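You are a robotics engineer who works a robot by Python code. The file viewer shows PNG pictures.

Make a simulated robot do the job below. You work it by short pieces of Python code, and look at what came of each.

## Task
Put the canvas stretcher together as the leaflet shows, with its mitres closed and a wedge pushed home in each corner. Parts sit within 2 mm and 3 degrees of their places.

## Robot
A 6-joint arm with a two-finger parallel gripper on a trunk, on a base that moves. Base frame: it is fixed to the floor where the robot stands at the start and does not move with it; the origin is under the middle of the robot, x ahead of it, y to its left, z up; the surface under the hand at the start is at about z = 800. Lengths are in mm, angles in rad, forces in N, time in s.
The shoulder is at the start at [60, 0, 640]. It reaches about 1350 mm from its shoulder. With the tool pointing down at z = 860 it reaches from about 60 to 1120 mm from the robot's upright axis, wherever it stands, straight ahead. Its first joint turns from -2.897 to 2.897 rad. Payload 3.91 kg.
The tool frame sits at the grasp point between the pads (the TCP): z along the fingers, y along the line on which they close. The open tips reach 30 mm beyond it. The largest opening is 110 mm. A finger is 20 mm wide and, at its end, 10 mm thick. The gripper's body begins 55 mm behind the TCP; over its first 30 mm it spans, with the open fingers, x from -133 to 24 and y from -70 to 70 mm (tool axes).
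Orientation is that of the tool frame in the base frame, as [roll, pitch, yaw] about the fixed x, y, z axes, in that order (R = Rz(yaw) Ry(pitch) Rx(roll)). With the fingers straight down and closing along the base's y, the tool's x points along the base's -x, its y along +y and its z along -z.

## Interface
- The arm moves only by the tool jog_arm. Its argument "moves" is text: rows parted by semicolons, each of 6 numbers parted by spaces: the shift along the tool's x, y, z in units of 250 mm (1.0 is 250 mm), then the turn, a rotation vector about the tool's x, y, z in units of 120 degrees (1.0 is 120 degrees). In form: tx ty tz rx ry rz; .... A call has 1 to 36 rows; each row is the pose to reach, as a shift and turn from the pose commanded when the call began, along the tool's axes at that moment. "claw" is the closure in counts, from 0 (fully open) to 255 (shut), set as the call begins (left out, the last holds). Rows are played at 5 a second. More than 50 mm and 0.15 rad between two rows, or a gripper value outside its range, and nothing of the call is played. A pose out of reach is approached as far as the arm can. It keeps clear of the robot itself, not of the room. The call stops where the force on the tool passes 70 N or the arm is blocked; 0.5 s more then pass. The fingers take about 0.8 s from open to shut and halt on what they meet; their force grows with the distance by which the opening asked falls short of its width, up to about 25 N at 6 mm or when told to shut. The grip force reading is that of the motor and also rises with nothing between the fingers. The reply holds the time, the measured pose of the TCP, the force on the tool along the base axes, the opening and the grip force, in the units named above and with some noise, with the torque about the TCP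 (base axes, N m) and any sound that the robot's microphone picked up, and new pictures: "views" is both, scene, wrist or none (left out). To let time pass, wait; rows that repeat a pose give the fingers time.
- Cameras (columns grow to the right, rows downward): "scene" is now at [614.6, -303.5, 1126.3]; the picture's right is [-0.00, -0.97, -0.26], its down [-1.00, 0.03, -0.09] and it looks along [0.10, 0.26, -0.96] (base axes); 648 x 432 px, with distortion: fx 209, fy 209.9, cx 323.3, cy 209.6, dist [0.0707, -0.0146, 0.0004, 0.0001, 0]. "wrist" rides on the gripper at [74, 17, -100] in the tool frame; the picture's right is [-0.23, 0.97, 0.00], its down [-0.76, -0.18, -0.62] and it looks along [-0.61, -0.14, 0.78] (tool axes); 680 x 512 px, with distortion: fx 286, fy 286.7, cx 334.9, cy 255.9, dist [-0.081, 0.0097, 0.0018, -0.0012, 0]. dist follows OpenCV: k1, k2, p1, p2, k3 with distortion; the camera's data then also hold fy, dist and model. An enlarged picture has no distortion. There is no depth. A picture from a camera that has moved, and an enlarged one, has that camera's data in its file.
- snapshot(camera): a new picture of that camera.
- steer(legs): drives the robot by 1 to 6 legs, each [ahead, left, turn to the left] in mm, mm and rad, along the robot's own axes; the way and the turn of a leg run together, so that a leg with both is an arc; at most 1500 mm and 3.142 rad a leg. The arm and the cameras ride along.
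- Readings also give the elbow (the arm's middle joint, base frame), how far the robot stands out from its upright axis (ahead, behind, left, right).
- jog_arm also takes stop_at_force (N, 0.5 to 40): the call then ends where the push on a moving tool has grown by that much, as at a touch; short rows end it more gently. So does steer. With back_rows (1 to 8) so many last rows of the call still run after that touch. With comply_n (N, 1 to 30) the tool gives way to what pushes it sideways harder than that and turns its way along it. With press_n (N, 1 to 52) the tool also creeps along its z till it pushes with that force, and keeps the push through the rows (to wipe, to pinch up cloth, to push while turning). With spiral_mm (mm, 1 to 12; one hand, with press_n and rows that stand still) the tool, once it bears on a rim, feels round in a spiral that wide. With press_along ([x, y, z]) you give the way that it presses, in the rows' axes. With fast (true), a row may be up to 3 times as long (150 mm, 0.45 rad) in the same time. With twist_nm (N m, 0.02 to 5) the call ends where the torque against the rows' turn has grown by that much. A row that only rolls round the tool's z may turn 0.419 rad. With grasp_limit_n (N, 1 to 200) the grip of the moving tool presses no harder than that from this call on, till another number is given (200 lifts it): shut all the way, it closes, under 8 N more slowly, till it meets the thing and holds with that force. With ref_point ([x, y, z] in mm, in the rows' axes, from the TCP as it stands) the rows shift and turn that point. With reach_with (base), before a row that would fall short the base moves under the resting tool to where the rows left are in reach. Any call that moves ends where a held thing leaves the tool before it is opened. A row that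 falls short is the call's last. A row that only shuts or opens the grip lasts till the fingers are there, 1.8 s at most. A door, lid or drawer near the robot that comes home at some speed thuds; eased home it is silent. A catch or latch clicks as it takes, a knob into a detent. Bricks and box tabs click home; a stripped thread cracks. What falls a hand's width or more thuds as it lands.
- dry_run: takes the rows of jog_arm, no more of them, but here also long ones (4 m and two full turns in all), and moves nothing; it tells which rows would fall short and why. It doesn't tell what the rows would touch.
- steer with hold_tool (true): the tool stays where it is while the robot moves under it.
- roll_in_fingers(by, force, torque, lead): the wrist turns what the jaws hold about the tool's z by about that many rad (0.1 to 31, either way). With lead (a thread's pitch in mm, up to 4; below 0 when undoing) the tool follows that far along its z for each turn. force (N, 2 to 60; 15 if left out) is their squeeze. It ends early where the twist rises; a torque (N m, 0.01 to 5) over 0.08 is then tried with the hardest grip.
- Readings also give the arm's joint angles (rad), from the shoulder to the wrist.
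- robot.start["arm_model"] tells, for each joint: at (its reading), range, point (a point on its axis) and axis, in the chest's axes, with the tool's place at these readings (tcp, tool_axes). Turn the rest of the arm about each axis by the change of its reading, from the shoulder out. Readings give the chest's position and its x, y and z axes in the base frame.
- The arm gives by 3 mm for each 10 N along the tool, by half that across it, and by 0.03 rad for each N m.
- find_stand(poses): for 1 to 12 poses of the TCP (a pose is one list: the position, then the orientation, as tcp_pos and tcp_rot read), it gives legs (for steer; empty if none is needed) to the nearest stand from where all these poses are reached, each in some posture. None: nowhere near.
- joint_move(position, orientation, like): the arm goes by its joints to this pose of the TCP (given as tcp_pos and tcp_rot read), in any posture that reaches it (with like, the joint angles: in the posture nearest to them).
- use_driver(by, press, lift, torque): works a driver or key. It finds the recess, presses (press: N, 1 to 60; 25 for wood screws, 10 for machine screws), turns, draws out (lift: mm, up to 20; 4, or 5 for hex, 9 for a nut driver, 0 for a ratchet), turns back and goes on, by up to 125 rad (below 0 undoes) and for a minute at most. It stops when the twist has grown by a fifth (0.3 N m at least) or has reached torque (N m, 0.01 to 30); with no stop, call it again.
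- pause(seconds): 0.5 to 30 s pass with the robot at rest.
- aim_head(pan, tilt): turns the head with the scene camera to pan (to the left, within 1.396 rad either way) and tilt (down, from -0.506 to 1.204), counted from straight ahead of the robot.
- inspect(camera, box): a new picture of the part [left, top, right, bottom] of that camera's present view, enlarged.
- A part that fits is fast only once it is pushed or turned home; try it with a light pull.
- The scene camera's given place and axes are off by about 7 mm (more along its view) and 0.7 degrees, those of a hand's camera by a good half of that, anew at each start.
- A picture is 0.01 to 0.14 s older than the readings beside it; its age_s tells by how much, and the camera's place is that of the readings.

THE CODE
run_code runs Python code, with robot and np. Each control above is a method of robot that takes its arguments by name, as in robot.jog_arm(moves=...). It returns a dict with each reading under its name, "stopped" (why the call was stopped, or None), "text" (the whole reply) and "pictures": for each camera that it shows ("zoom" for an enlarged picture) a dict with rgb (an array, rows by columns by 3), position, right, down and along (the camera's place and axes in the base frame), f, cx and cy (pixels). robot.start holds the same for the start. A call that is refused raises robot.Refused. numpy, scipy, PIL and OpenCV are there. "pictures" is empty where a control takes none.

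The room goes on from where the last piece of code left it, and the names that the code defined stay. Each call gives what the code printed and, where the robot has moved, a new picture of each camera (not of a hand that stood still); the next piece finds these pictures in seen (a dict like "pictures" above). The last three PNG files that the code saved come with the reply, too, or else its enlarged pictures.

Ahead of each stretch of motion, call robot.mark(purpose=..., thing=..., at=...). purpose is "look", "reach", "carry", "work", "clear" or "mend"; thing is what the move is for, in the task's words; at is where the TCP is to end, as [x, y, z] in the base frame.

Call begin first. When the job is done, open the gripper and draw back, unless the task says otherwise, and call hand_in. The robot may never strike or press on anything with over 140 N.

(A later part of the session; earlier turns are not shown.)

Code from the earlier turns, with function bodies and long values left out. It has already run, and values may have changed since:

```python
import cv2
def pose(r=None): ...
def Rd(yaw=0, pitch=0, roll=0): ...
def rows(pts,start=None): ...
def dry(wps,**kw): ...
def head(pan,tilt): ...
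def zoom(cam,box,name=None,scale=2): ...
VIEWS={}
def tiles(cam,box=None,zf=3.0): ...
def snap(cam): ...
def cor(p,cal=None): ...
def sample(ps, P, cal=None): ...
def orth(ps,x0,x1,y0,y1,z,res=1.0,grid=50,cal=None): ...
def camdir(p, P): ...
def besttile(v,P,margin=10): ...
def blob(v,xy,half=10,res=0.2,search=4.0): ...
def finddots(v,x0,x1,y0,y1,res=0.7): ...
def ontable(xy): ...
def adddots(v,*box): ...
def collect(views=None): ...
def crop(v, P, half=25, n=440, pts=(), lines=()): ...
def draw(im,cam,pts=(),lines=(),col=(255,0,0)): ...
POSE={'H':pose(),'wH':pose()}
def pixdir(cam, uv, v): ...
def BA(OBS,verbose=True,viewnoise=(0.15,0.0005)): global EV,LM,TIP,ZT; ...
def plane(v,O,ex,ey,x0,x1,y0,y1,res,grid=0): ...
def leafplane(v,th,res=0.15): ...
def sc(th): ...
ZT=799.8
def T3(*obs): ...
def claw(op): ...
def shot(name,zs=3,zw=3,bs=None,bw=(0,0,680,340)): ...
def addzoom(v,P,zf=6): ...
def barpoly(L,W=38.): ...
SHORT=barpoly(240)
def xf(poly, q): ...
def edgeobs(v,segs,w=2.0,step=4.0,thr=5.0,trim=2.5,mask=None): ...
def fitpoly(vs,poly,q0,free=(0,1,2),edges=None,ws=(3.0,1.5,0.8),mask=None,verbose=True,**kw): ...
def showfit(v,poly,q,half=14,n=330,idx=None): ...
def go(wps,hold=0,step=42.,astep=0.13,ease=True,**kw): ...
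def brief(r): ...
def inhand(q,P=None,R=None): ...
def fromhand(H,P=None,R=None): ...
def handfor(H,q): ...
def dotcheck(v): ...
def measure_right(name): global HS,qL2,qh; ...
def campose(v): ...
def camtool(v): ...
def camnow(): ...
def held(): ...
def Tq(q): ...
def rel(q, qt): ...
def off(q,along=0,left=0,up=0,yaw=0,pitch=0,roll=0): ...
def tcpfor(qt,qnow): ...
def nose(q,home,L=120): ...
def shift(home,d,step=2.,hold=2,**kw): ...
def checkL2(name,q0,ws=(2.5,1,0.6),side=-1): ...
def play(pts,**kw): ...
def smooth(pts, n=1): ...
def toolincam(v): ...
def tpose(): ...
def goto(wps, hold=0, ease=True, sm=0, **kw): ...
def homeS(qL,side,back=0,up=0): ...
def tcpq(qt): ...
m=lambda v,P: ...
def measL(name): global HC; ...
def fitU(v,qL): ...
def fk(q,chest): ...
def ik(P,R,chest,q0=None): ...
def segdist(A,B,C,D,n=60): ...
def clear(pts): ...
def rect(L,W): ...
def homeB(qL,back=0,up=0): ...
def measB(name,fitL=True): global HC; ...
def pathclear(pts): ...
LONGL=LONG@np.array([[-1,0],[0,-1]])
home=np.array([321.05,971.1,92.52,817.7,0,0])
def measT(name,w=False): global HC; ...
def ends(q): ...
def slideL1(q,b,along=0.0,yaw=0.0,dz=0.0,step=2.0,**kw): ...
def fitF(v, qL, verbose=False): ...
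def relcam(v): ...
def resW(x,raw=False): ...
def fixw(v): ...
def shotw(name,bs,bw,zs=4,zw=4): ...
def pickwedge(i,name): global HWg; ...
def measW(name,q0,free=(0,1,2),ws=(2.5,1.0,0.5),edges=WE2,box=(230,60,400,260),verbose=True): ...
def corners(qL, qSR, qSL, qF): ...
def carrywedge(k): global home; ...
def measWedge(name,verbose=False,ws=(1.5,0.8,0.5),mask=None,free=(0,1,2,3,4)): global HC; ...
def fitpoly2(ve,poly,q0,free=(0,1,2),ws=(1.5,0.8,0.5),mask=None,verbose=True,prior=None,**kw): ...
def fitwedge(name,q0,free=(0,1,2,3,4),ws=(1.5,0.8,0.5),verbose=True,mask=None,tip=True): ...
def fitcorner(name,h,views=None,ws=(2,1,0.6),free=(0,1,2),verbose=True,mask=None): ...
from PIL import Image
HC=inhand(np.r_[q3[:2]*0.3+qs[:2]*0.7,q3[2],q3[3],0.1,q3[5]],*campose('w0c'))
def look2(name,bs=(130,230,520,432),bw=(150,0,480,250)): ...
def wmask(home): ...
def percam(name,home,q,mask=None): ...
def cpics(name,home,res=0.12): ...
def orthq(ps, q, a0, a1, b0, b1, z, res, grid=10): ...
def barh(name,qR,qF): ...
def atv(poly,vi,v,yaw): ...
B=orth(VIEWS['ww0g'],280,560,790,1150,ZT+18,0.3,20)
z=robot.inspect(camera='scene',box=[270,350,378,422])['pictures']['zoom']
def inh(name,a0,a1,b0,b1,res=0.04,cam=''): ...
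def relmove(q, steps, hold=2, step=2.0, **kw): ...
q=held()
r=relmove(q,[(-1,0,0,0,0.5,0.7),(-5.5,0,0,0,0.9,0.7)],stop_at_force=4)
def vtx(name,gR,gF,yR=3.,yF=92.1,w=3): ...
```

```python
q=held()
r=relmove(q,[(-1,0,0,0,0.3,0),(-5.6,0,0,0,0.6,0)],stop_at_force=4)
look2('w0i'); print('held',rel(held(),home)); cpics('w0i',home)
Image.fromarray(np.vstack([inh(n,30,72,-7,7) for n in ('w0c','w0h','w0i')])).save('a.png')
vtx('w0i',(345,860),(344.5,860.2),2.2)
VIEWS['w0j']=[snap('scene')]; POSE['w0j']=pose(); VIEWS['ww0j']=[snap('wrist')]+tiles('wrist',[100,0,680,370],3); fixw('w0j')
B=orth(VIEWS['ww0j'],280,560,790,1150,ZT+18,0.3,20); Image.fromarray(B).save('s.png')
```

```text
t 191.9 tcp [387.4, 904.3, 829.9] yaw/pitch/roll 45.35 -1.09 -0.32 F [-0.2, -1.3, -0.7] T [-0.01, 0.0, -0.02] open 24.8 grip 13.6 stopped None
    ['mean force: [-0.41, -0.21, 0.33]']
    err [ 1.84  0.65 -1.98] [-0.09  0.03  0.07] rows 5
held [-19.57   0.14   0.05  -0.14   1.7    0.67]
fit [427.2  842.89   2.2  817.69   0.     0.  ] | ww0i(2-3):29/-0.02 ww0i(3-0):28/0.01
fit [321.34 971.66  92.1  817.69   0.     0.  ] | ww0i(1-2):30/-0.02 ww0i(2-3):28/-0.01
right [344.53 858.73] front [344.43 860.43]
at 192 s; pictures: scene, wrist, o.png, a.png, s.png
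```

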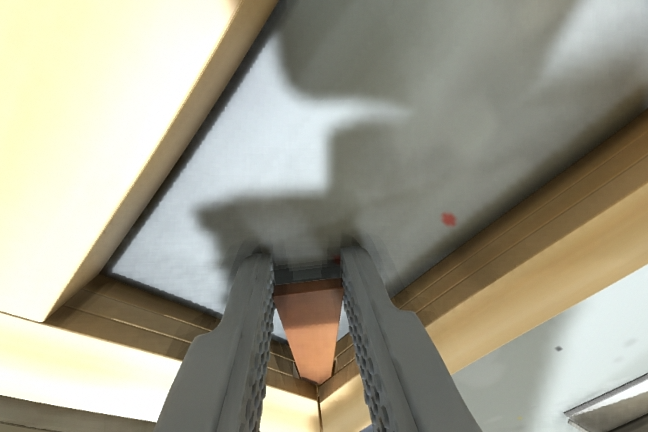

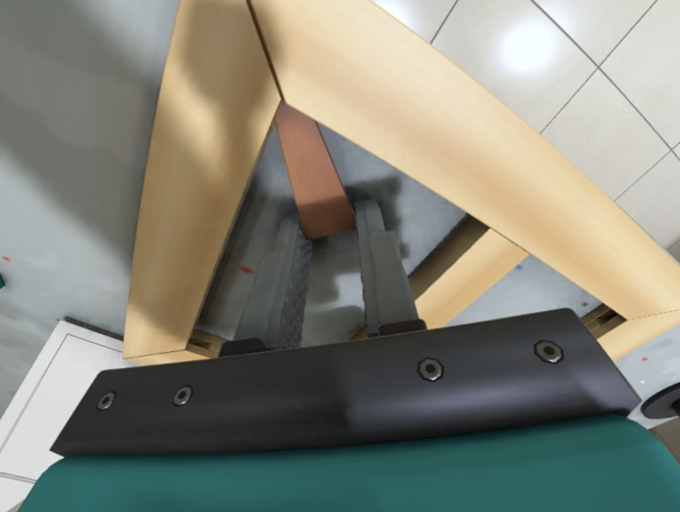

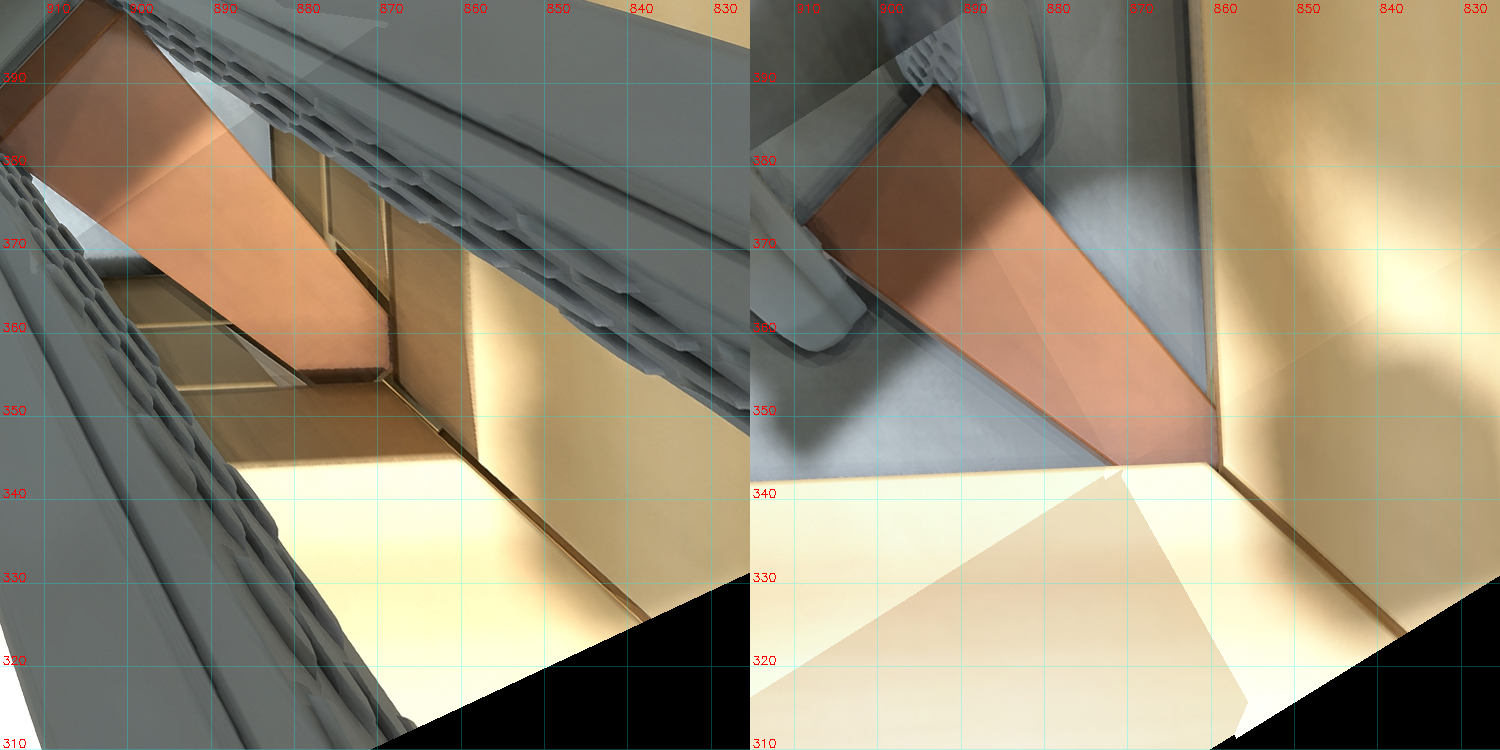

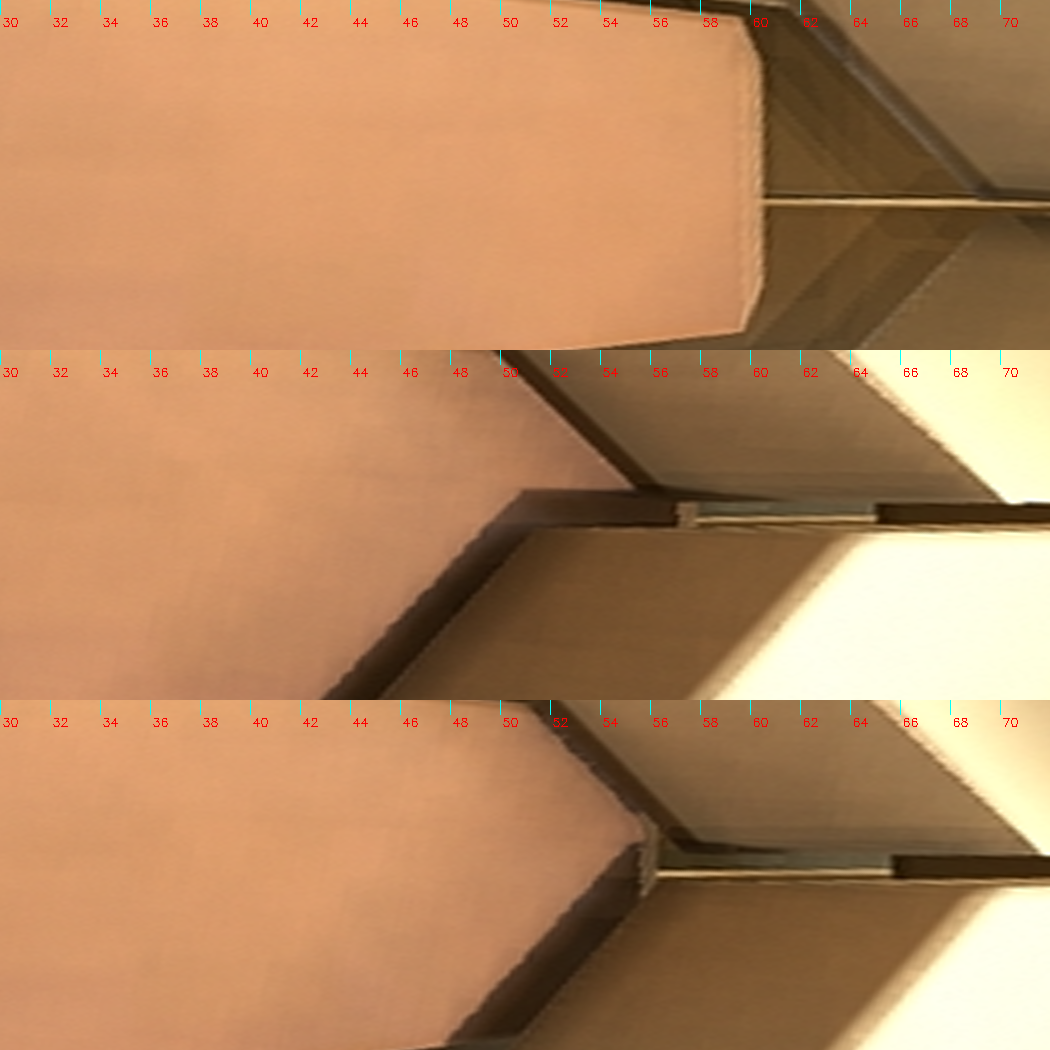

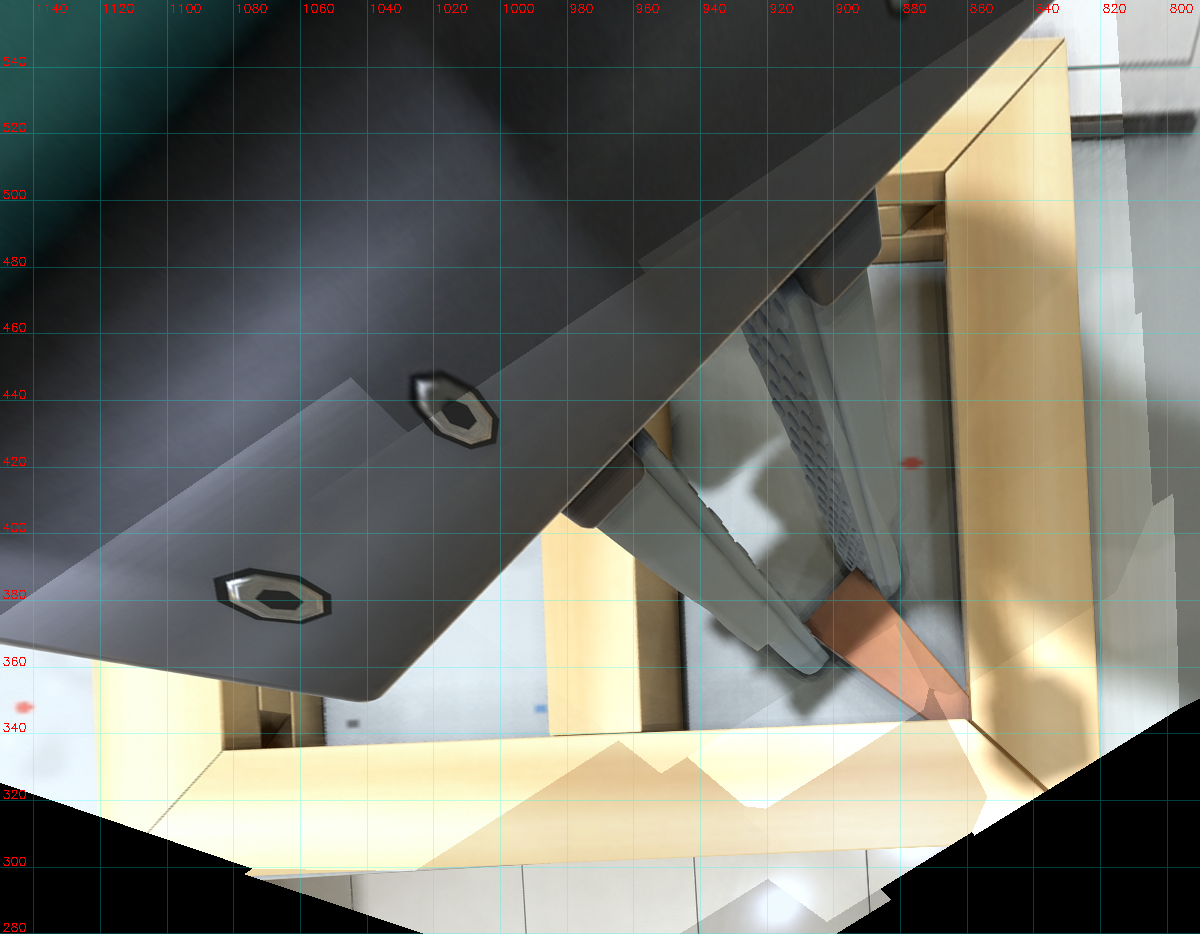

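```python
q=held()
r=relmove(q,[(-0.3,-0.15,0,0,0.4,0),(-1.9,-0.95,0,0,0.7,0)],stop_at_force=4)
look2('w0k'); print('held',rel(held(),home)); cpics('w0k',home)
Image.fromarray(np.vstack([inh(n,30,72,-7,7) for n in ('w0c','w0i','w0k')])).save('a.png')
vtx('w0k',(345,860),(344.5,860.2),2.2)
```

```text
t 192.9 tcp [387.0, 904.9, 830.5] yaw/pitch/roll 45.30 -1.66 -0.32 F [0.4, -0.4, -0.4] T [-0.03, 0.0, -0.01] open 24.8 grip 13.3 stopped None
    ['mean force: [0.0, -0.04, -0.18]']
    err [-1.16 -1.61  0.69] [ 0.1  -0.07 -0.05] rows 4
held [-20.96  -0.79  -0.29  -0.14   2.26   0.65]
fit [427.38 843.87   2.2  817.69   0.     0.  ] | ww0k(2-3):29/0.02 ww0k(3-0):29/0.00
fit [321.33 971.65  92.1  817.69   0.     0.  ] | ww0k(1-2):29/0.00 ww0k(2-3):28/-0.00
right [344.71 859.7 ] front [344.42 860.42]
at 193 s; pictures: scene, wrist, o.png, s.png, a.png
```

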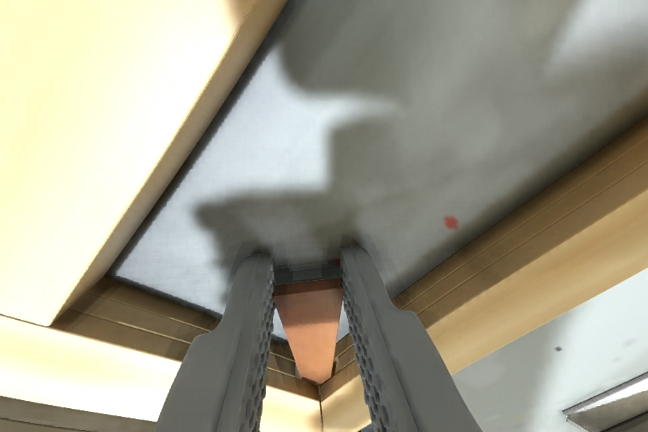

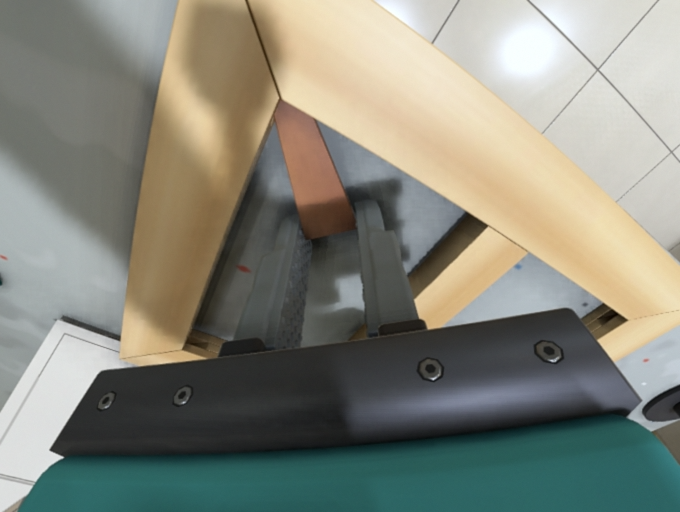

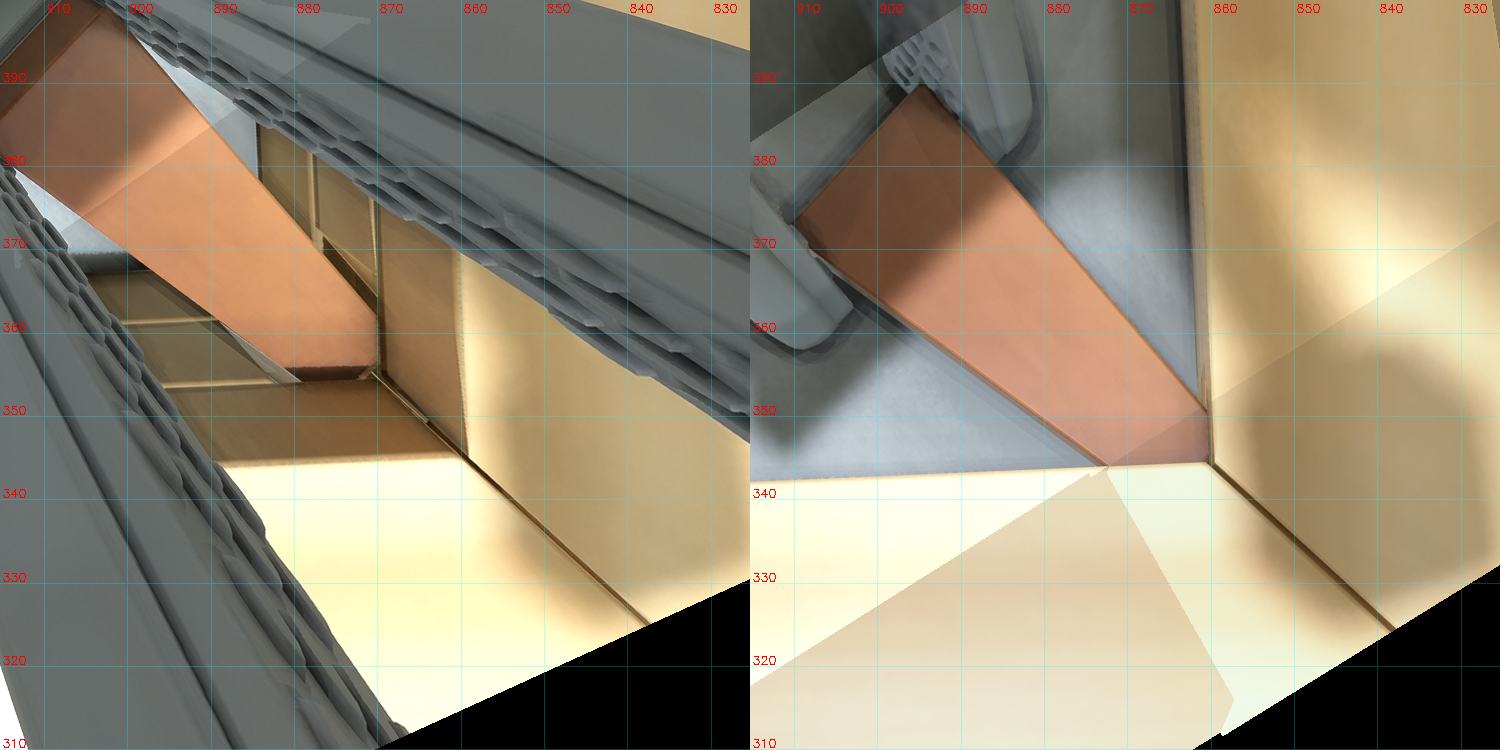

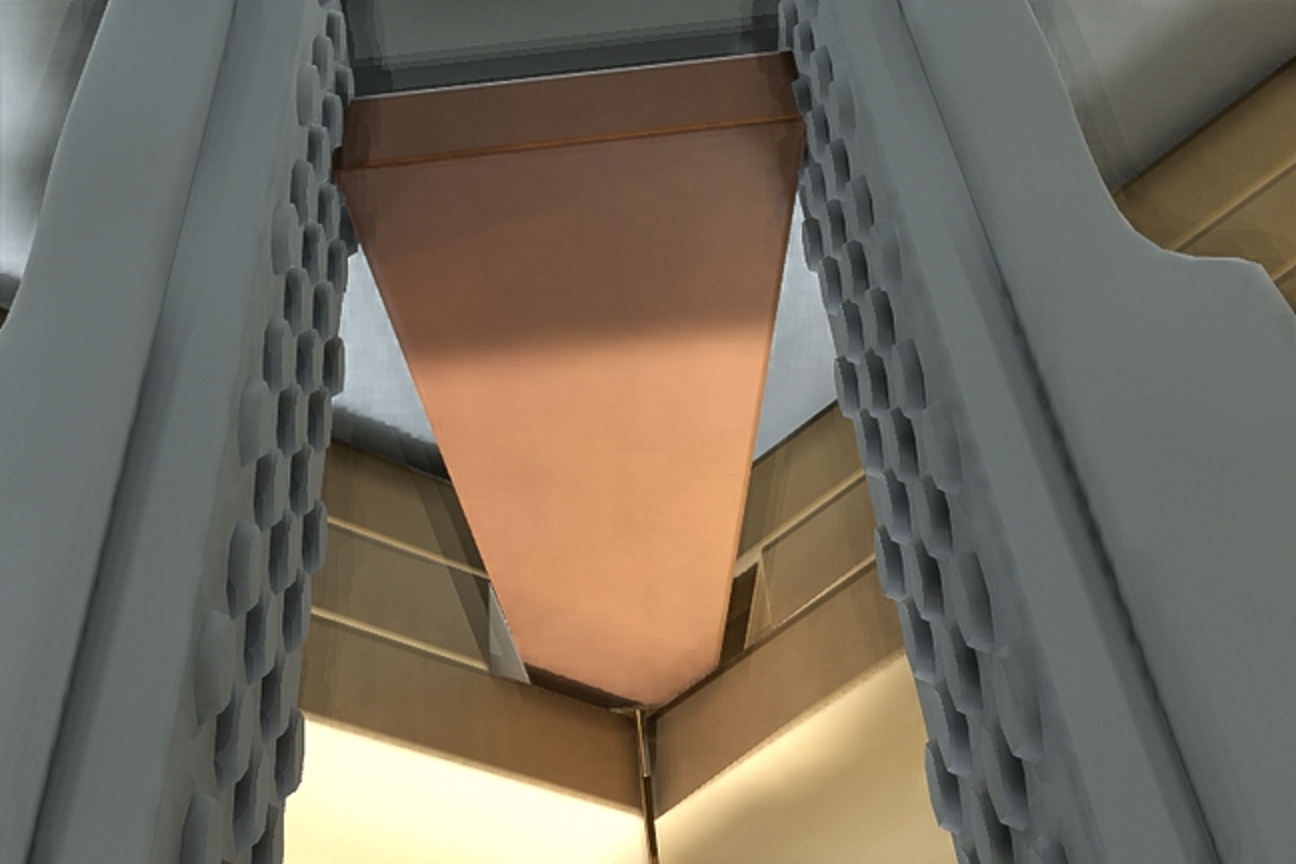

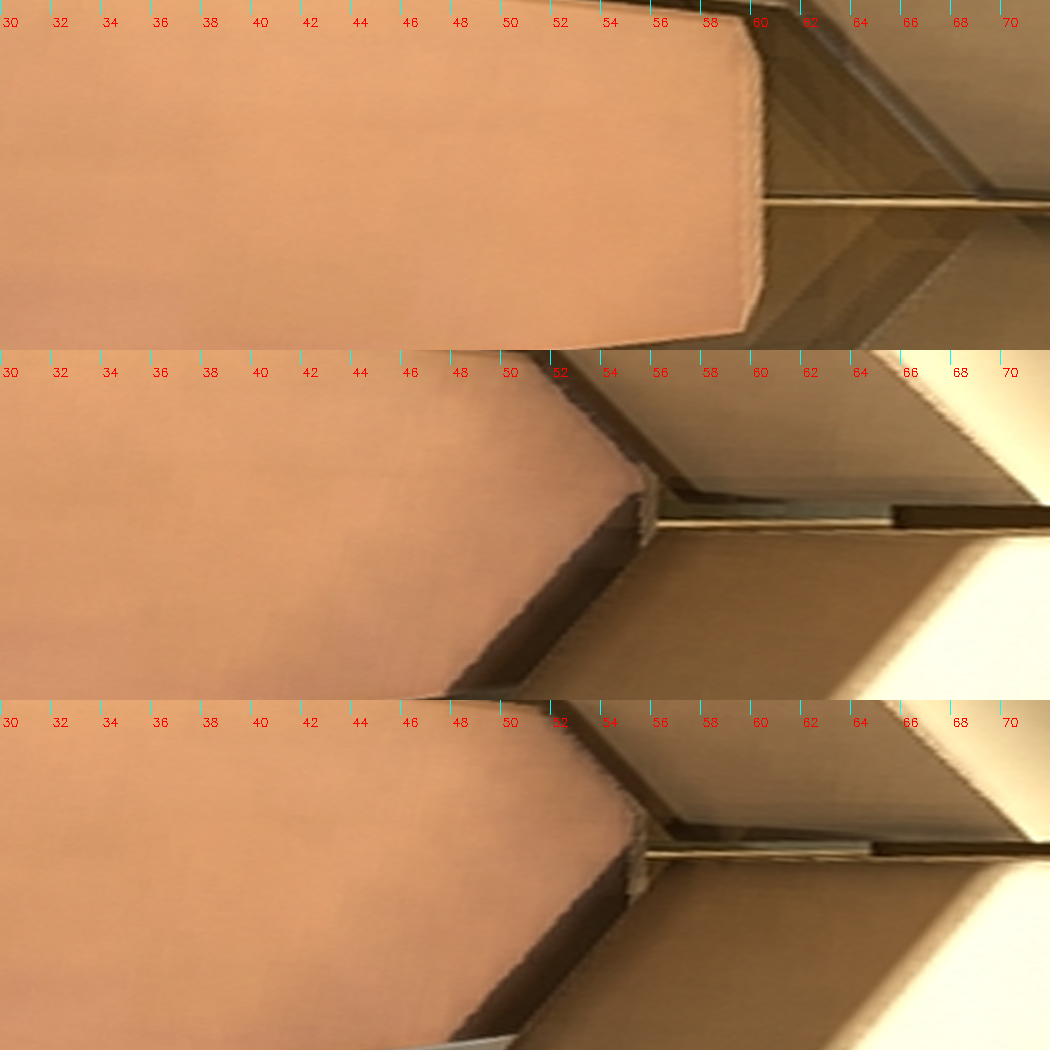

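```python
q=held(); HC=inhand(off(q,0,0.1,0,0,-2.15,0),*campose('now')); q=held(); print(rel(q,home),nose(q,home,60))
robot.mark(purpose='work',thing='push the wedge into the front right corner',at=list(tcpq(off(home,0,0,-0.7))[0].round(1)))
r=relmove(q,[(0,0.5,-0.5,0,-0.25,-0.6),(1,0.8,-0.55,0,-0.25,-0.6),(7,0.8,-0.75,0,-0.25,-0.6)],stop_at_force=4)
look2('w0l'); q=held(); print('held',rel(q,home),nose(q,home,60)); cpics('w0l',home)
Image.fromarray(np.vstack([inh(n,30,72,-7,7) for n in ('w0k','w0l')])).save('a.png')
vtx('w0l',(344.7,859.7),(344.5,860.4),2.2)
```

```text
[-20.96  -0.69  -0.29  -0.12   0.11   0.65] [-20.96  -0.82  -0.17]
t 194.3 tcp [382.9, 899.5, 830.3] yaw/pitch/roll 45.24 -1.60 0.15 F [0.8, 0.5, -0.1] T [0.01, -0.02, 0.04] open 24.8 grip 13.7 stopped None
    ['mean force: [0.71, 0.42, 0.76]']
    err [-0.02  0.48  0.52] [-0.22  0.02 -0.07] rows 6
held [-13.72   0.11  -0.61  -0.12   0.17   0.18] [-13.72  -0.02  -0.43]
fit [427.41 843.83   2.2  817.69   0.     0.  ] | ww0l(2-3):28/-0.00 ww0l(3-0):30/-0.00
fit [321.38 971.62  92.1  817.69   0.     0.  ] | ww0l(1-2):30/-0.00 ww0l(2-3):28/0.00
right [344.74 859.67] front [344.47 860.4 ]
at 194 s; pictures: scene, wrist, o.png, s.png, a.png
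```

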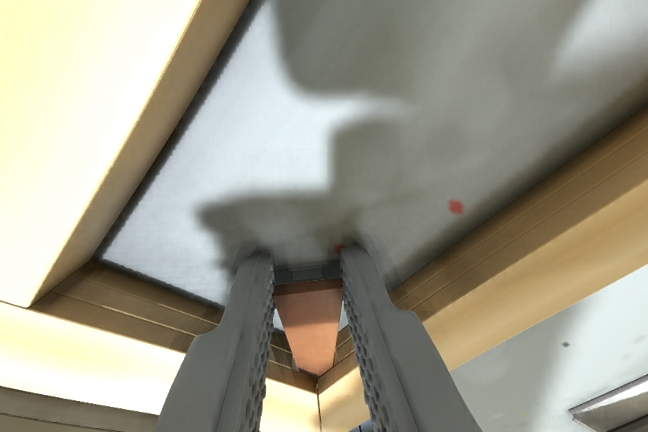

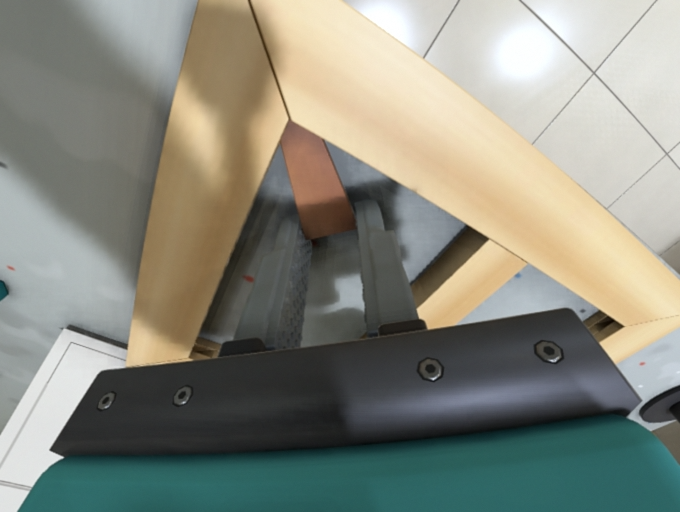

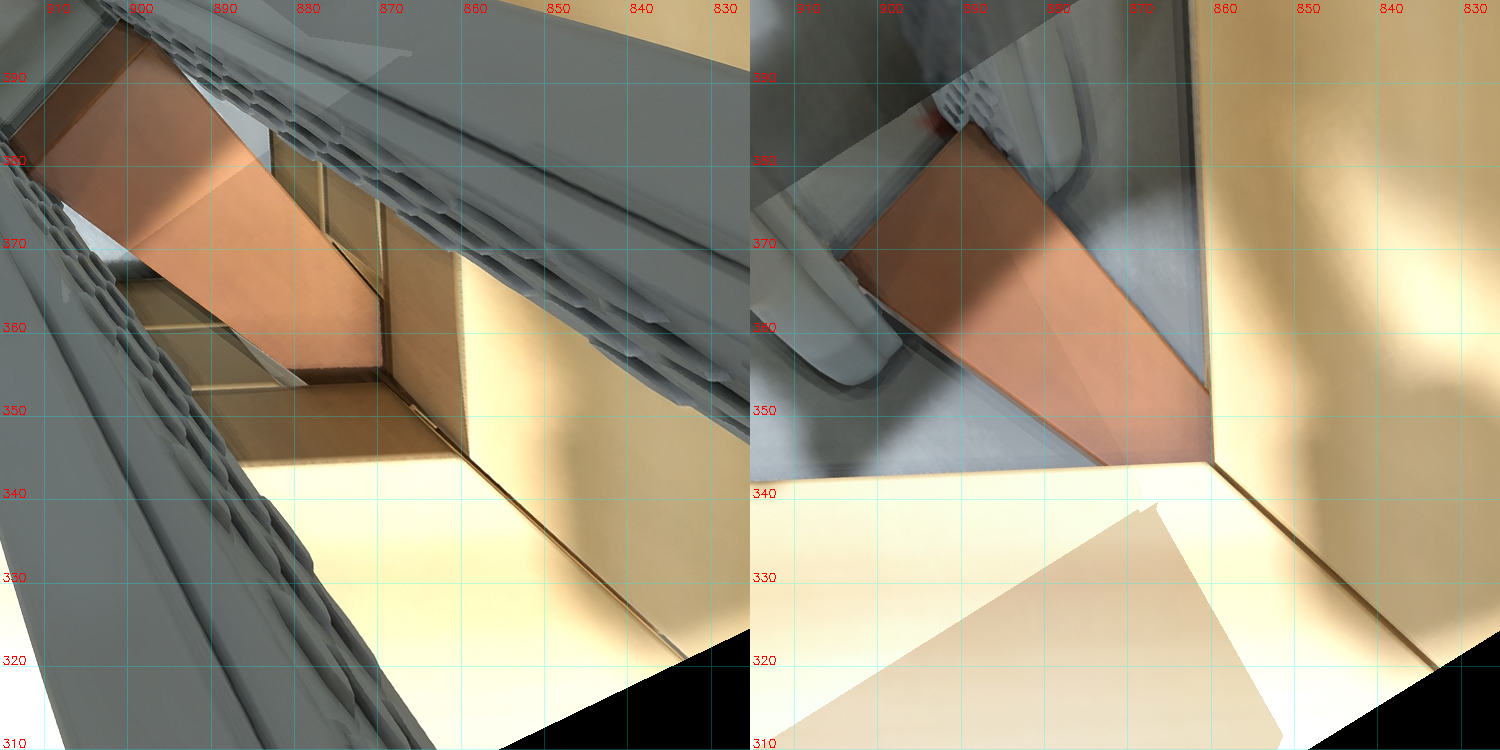

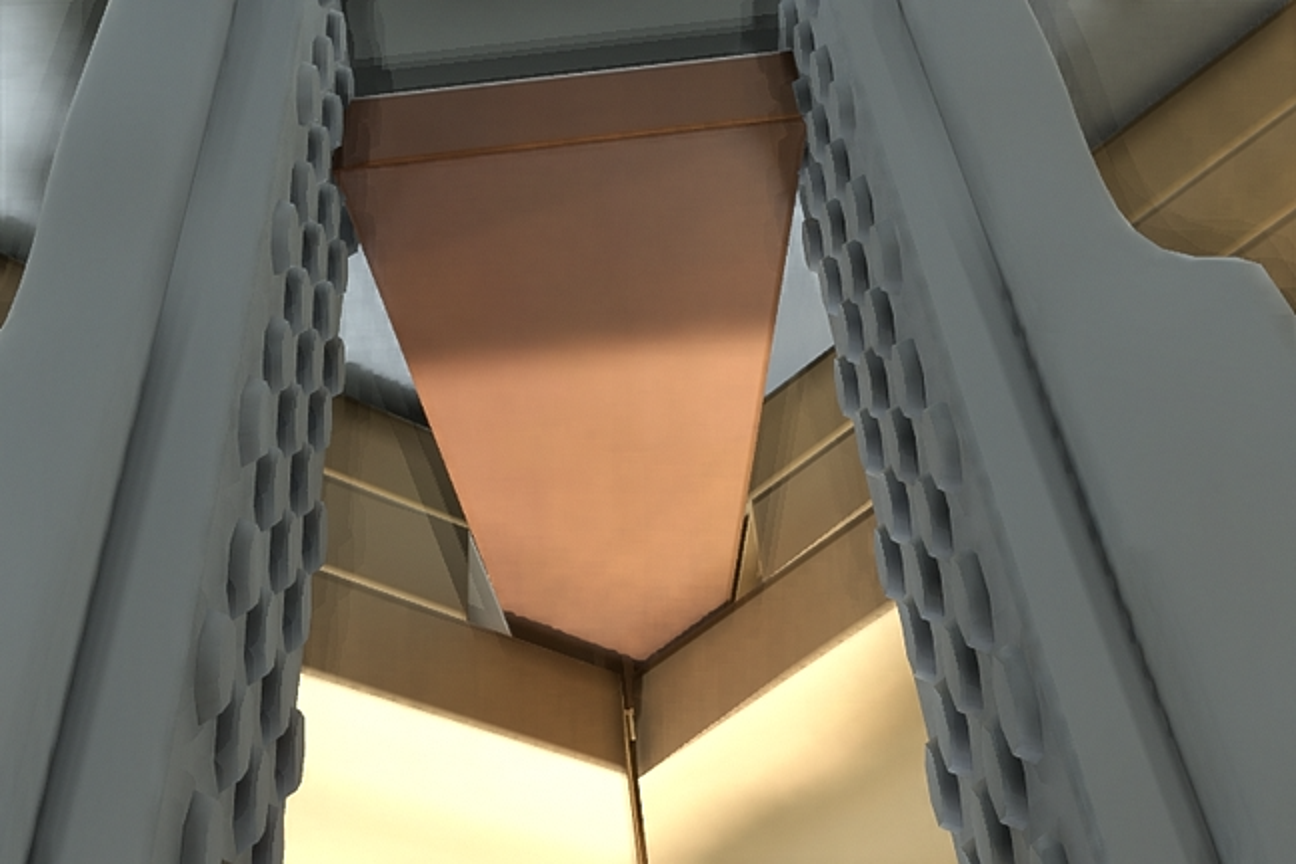

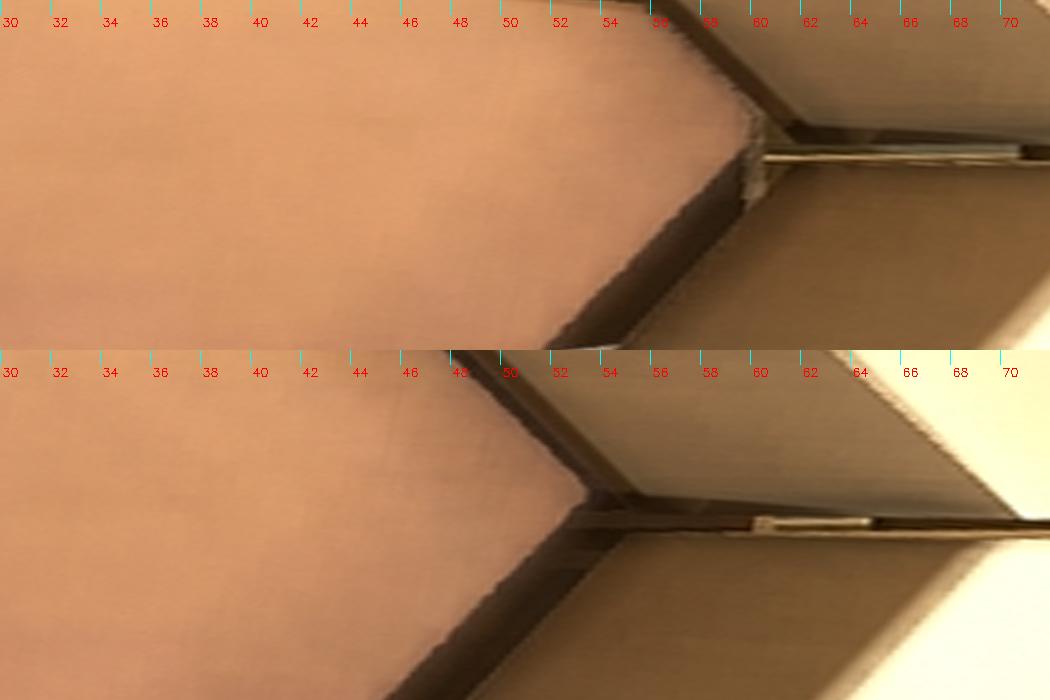

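```python
q=held()
r=relmove(q,[(8.5,0,-0.1,0,-0.15,0)],stop_at_force=4)
look2('w0m'); q=held(); print('held',rel(q,home),nose(q,home,60)); cpics('w0m',home)
Image.fromarray(np.vstack([inh(n,30,72,-7,7) for n in ('w0l','w0m')])).save('a.png')
vtx('w0m',(344.7,859.7),(344.5,860.4),2.2)
```

```text
t 195.9 tcp [376.9, 894.1, 829.9] yaw/pitch/roll 45.24 -1.26 0.15 F [0.2, 0.7, 0.4] T [-0.02, 0.0, -0.01] open 24.8 grip 13.3 stopped None
    ['mean force: [0.34, 0.09, 1.08]']
    err [-0.18  0.86 -0.33] [ 0.13 -0.14 -0.  ] rows 7
held [-5.44  0.01 -0.69 -0.11 -0.15  0.18] [-5.44 -0.11 -0.85]
fit [426.17 842.43   2.2  817.69   0.     0.  ] | ww0m(2-3):30/0.01 ww0m(3-0):28/-0.00
fit [321.23 971.54  92.1  817.69   0.     0.  ] | ww0m(1-2):30/-0.00 ww0m(2-3):28/0.00
right [343.5  858.26] front [344.32 860.31]
at 196 s; pictures: scene, wrist, o.png, s.png, a.png
```

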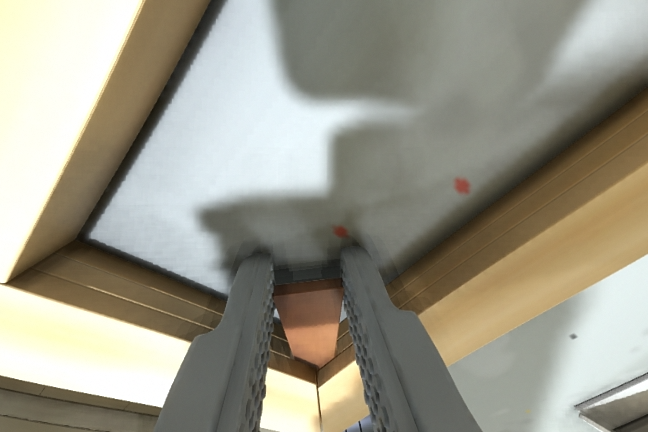

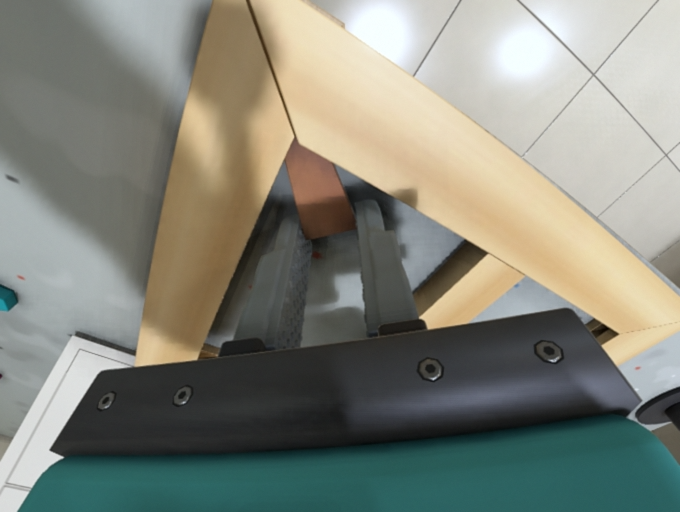

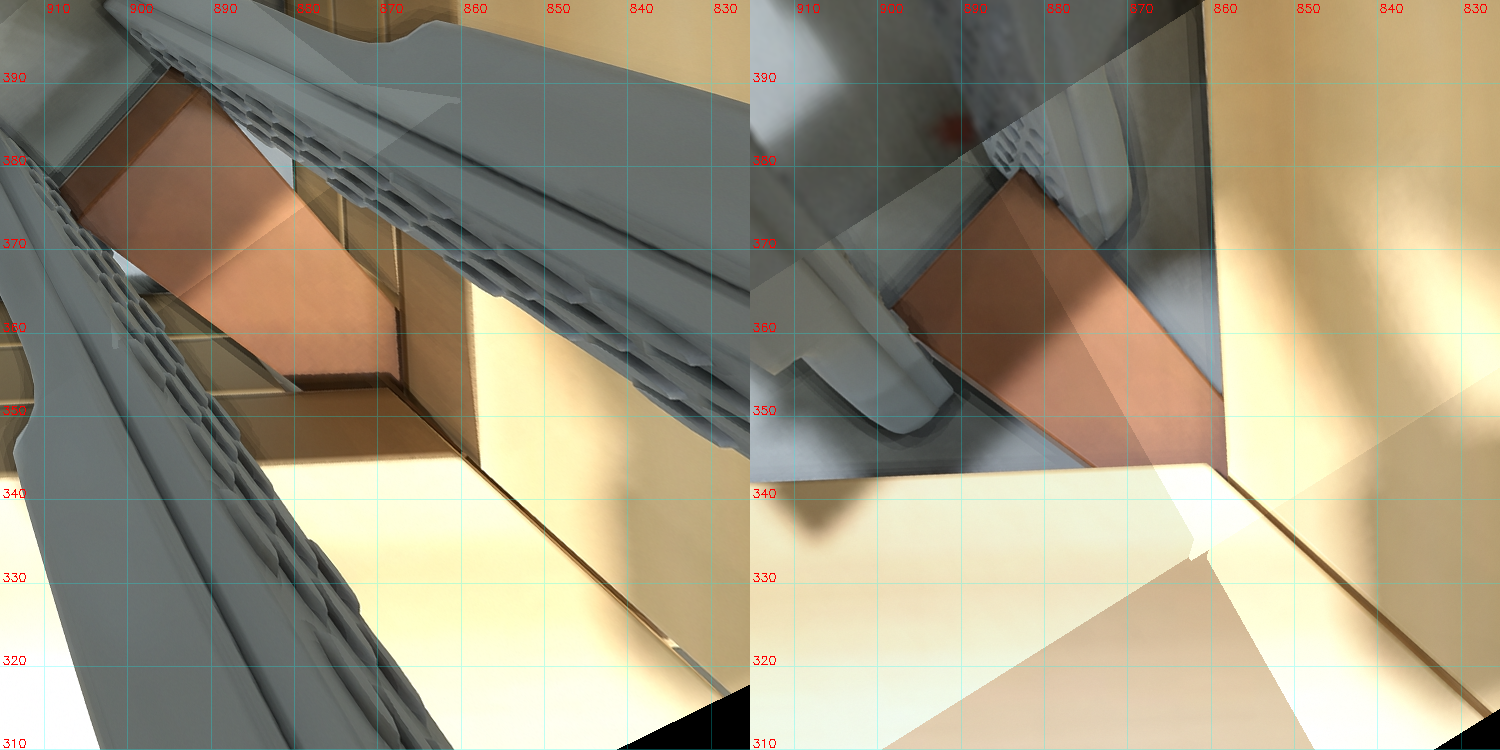

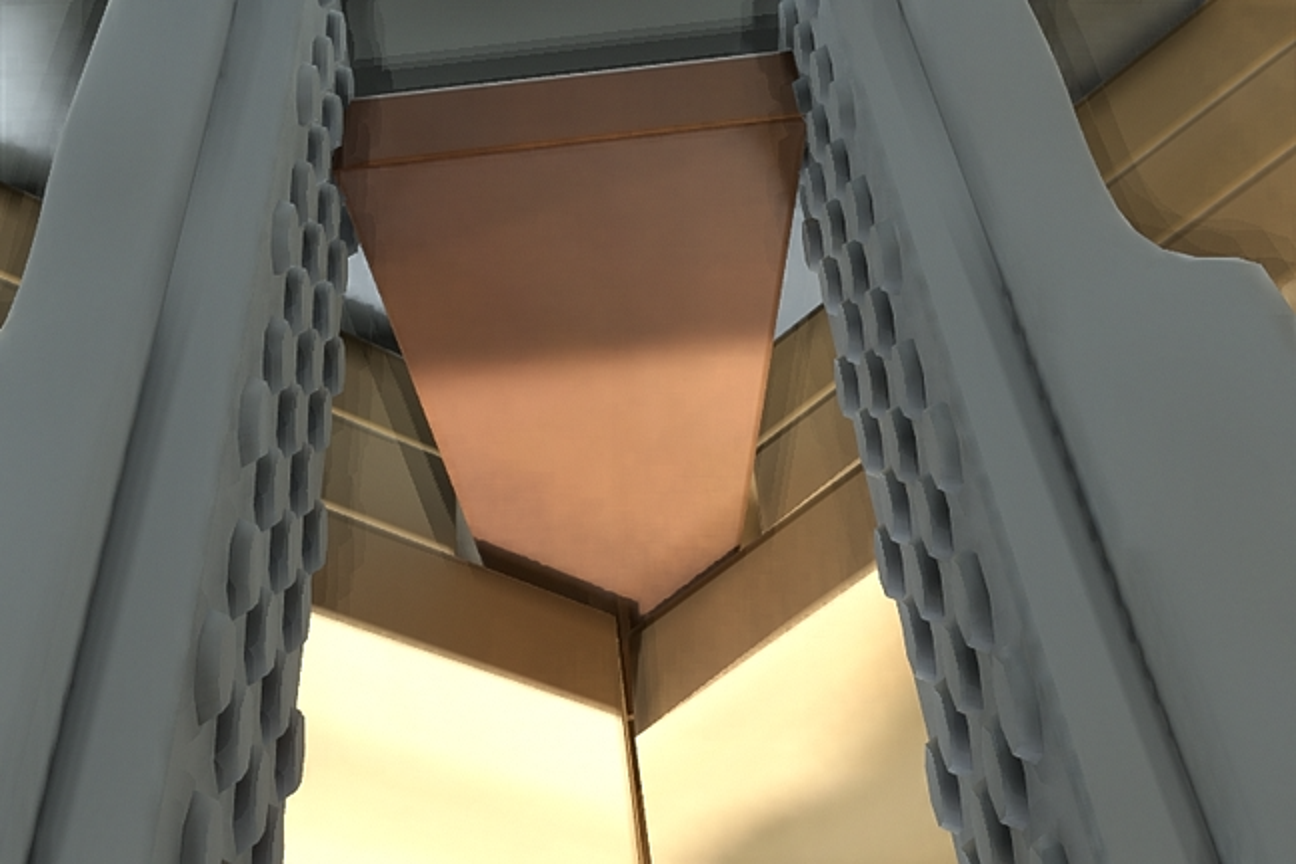

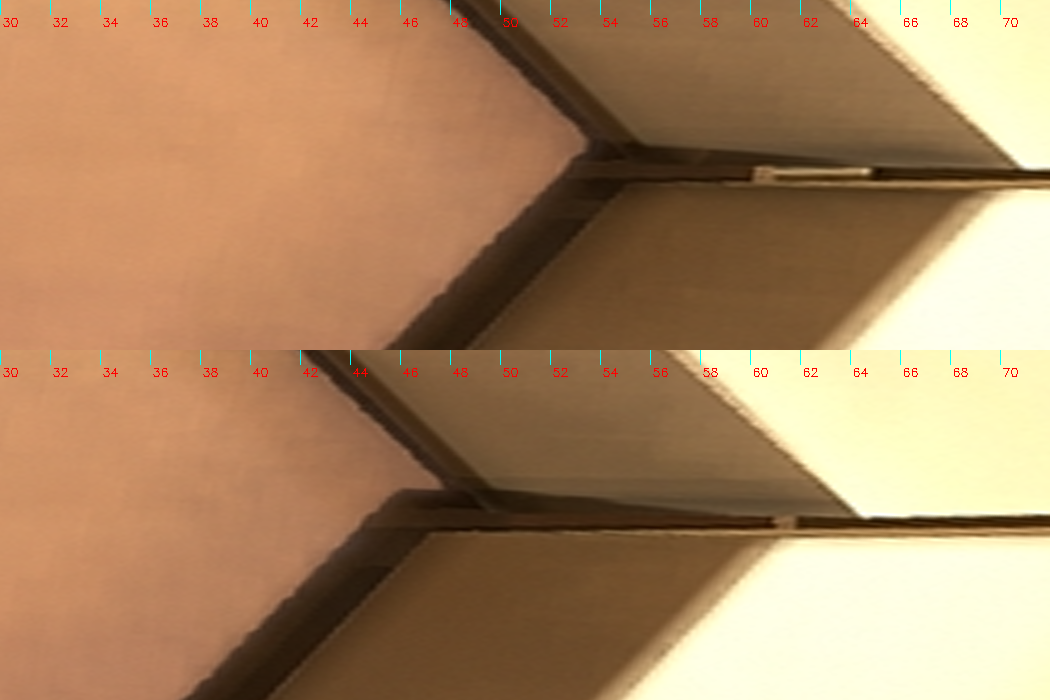

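```python
robot.mark(purpose='mend',thing='right short bar, drawn back into its mitre',at=list(tcpq(off(home,-7.8,0,-0.7))[0].round(1)))
q=held()
r=relmove(q,[(-2.6,-0.3,0,0,0.15,0)],step=1.3,stop_at_force=4)
look2('w0n'); q=held(); print('held',rel(q,home),nose(q,home,60)); cpics('w0n',home)
Image.fromarray(np.vstack([inh(n,30,72,-7,7) for n in ('w0m','w0n')])).save('a.png')
vtx('w0n',(344.5,859.5),(344.5,860.4),2.2)
```

```text
t 197.1 tcp [378.5, 895.6, 830.2] yaw/pitch/roll 45.24 -1.20 0.21 F [-0.3, 0.8, 1.2] T [0.0, -0.02, 0.01] open 24.8 grip 13.3 stopped None
    ['mean force: [-0.05, 0.15, 0.41]']
    err [ 0.01 -0.65  0.3 ] [ 0.19 -0.1  -0.  ] rows 5
held [-8.29 -0.69 -0.68 -0.12 -0.23  0.18] [-8.29 -0.82 -0.92]
fit [426.29 842.42   2.2  817.69   0.     0.  ] | ww0n(2-3):29/0.01 ww0n(3-0):28/-0.00
fit [321.37 971.56  92.1  817.69   0.     0.  ] | ww0n(1-2):30/-0.00 ww0n(2-3):29/0.00
right [343.62 858.26] front [344.46 860.33]
at 197 s; pictures: scene, wrist, o.png, s.png, a.png
```

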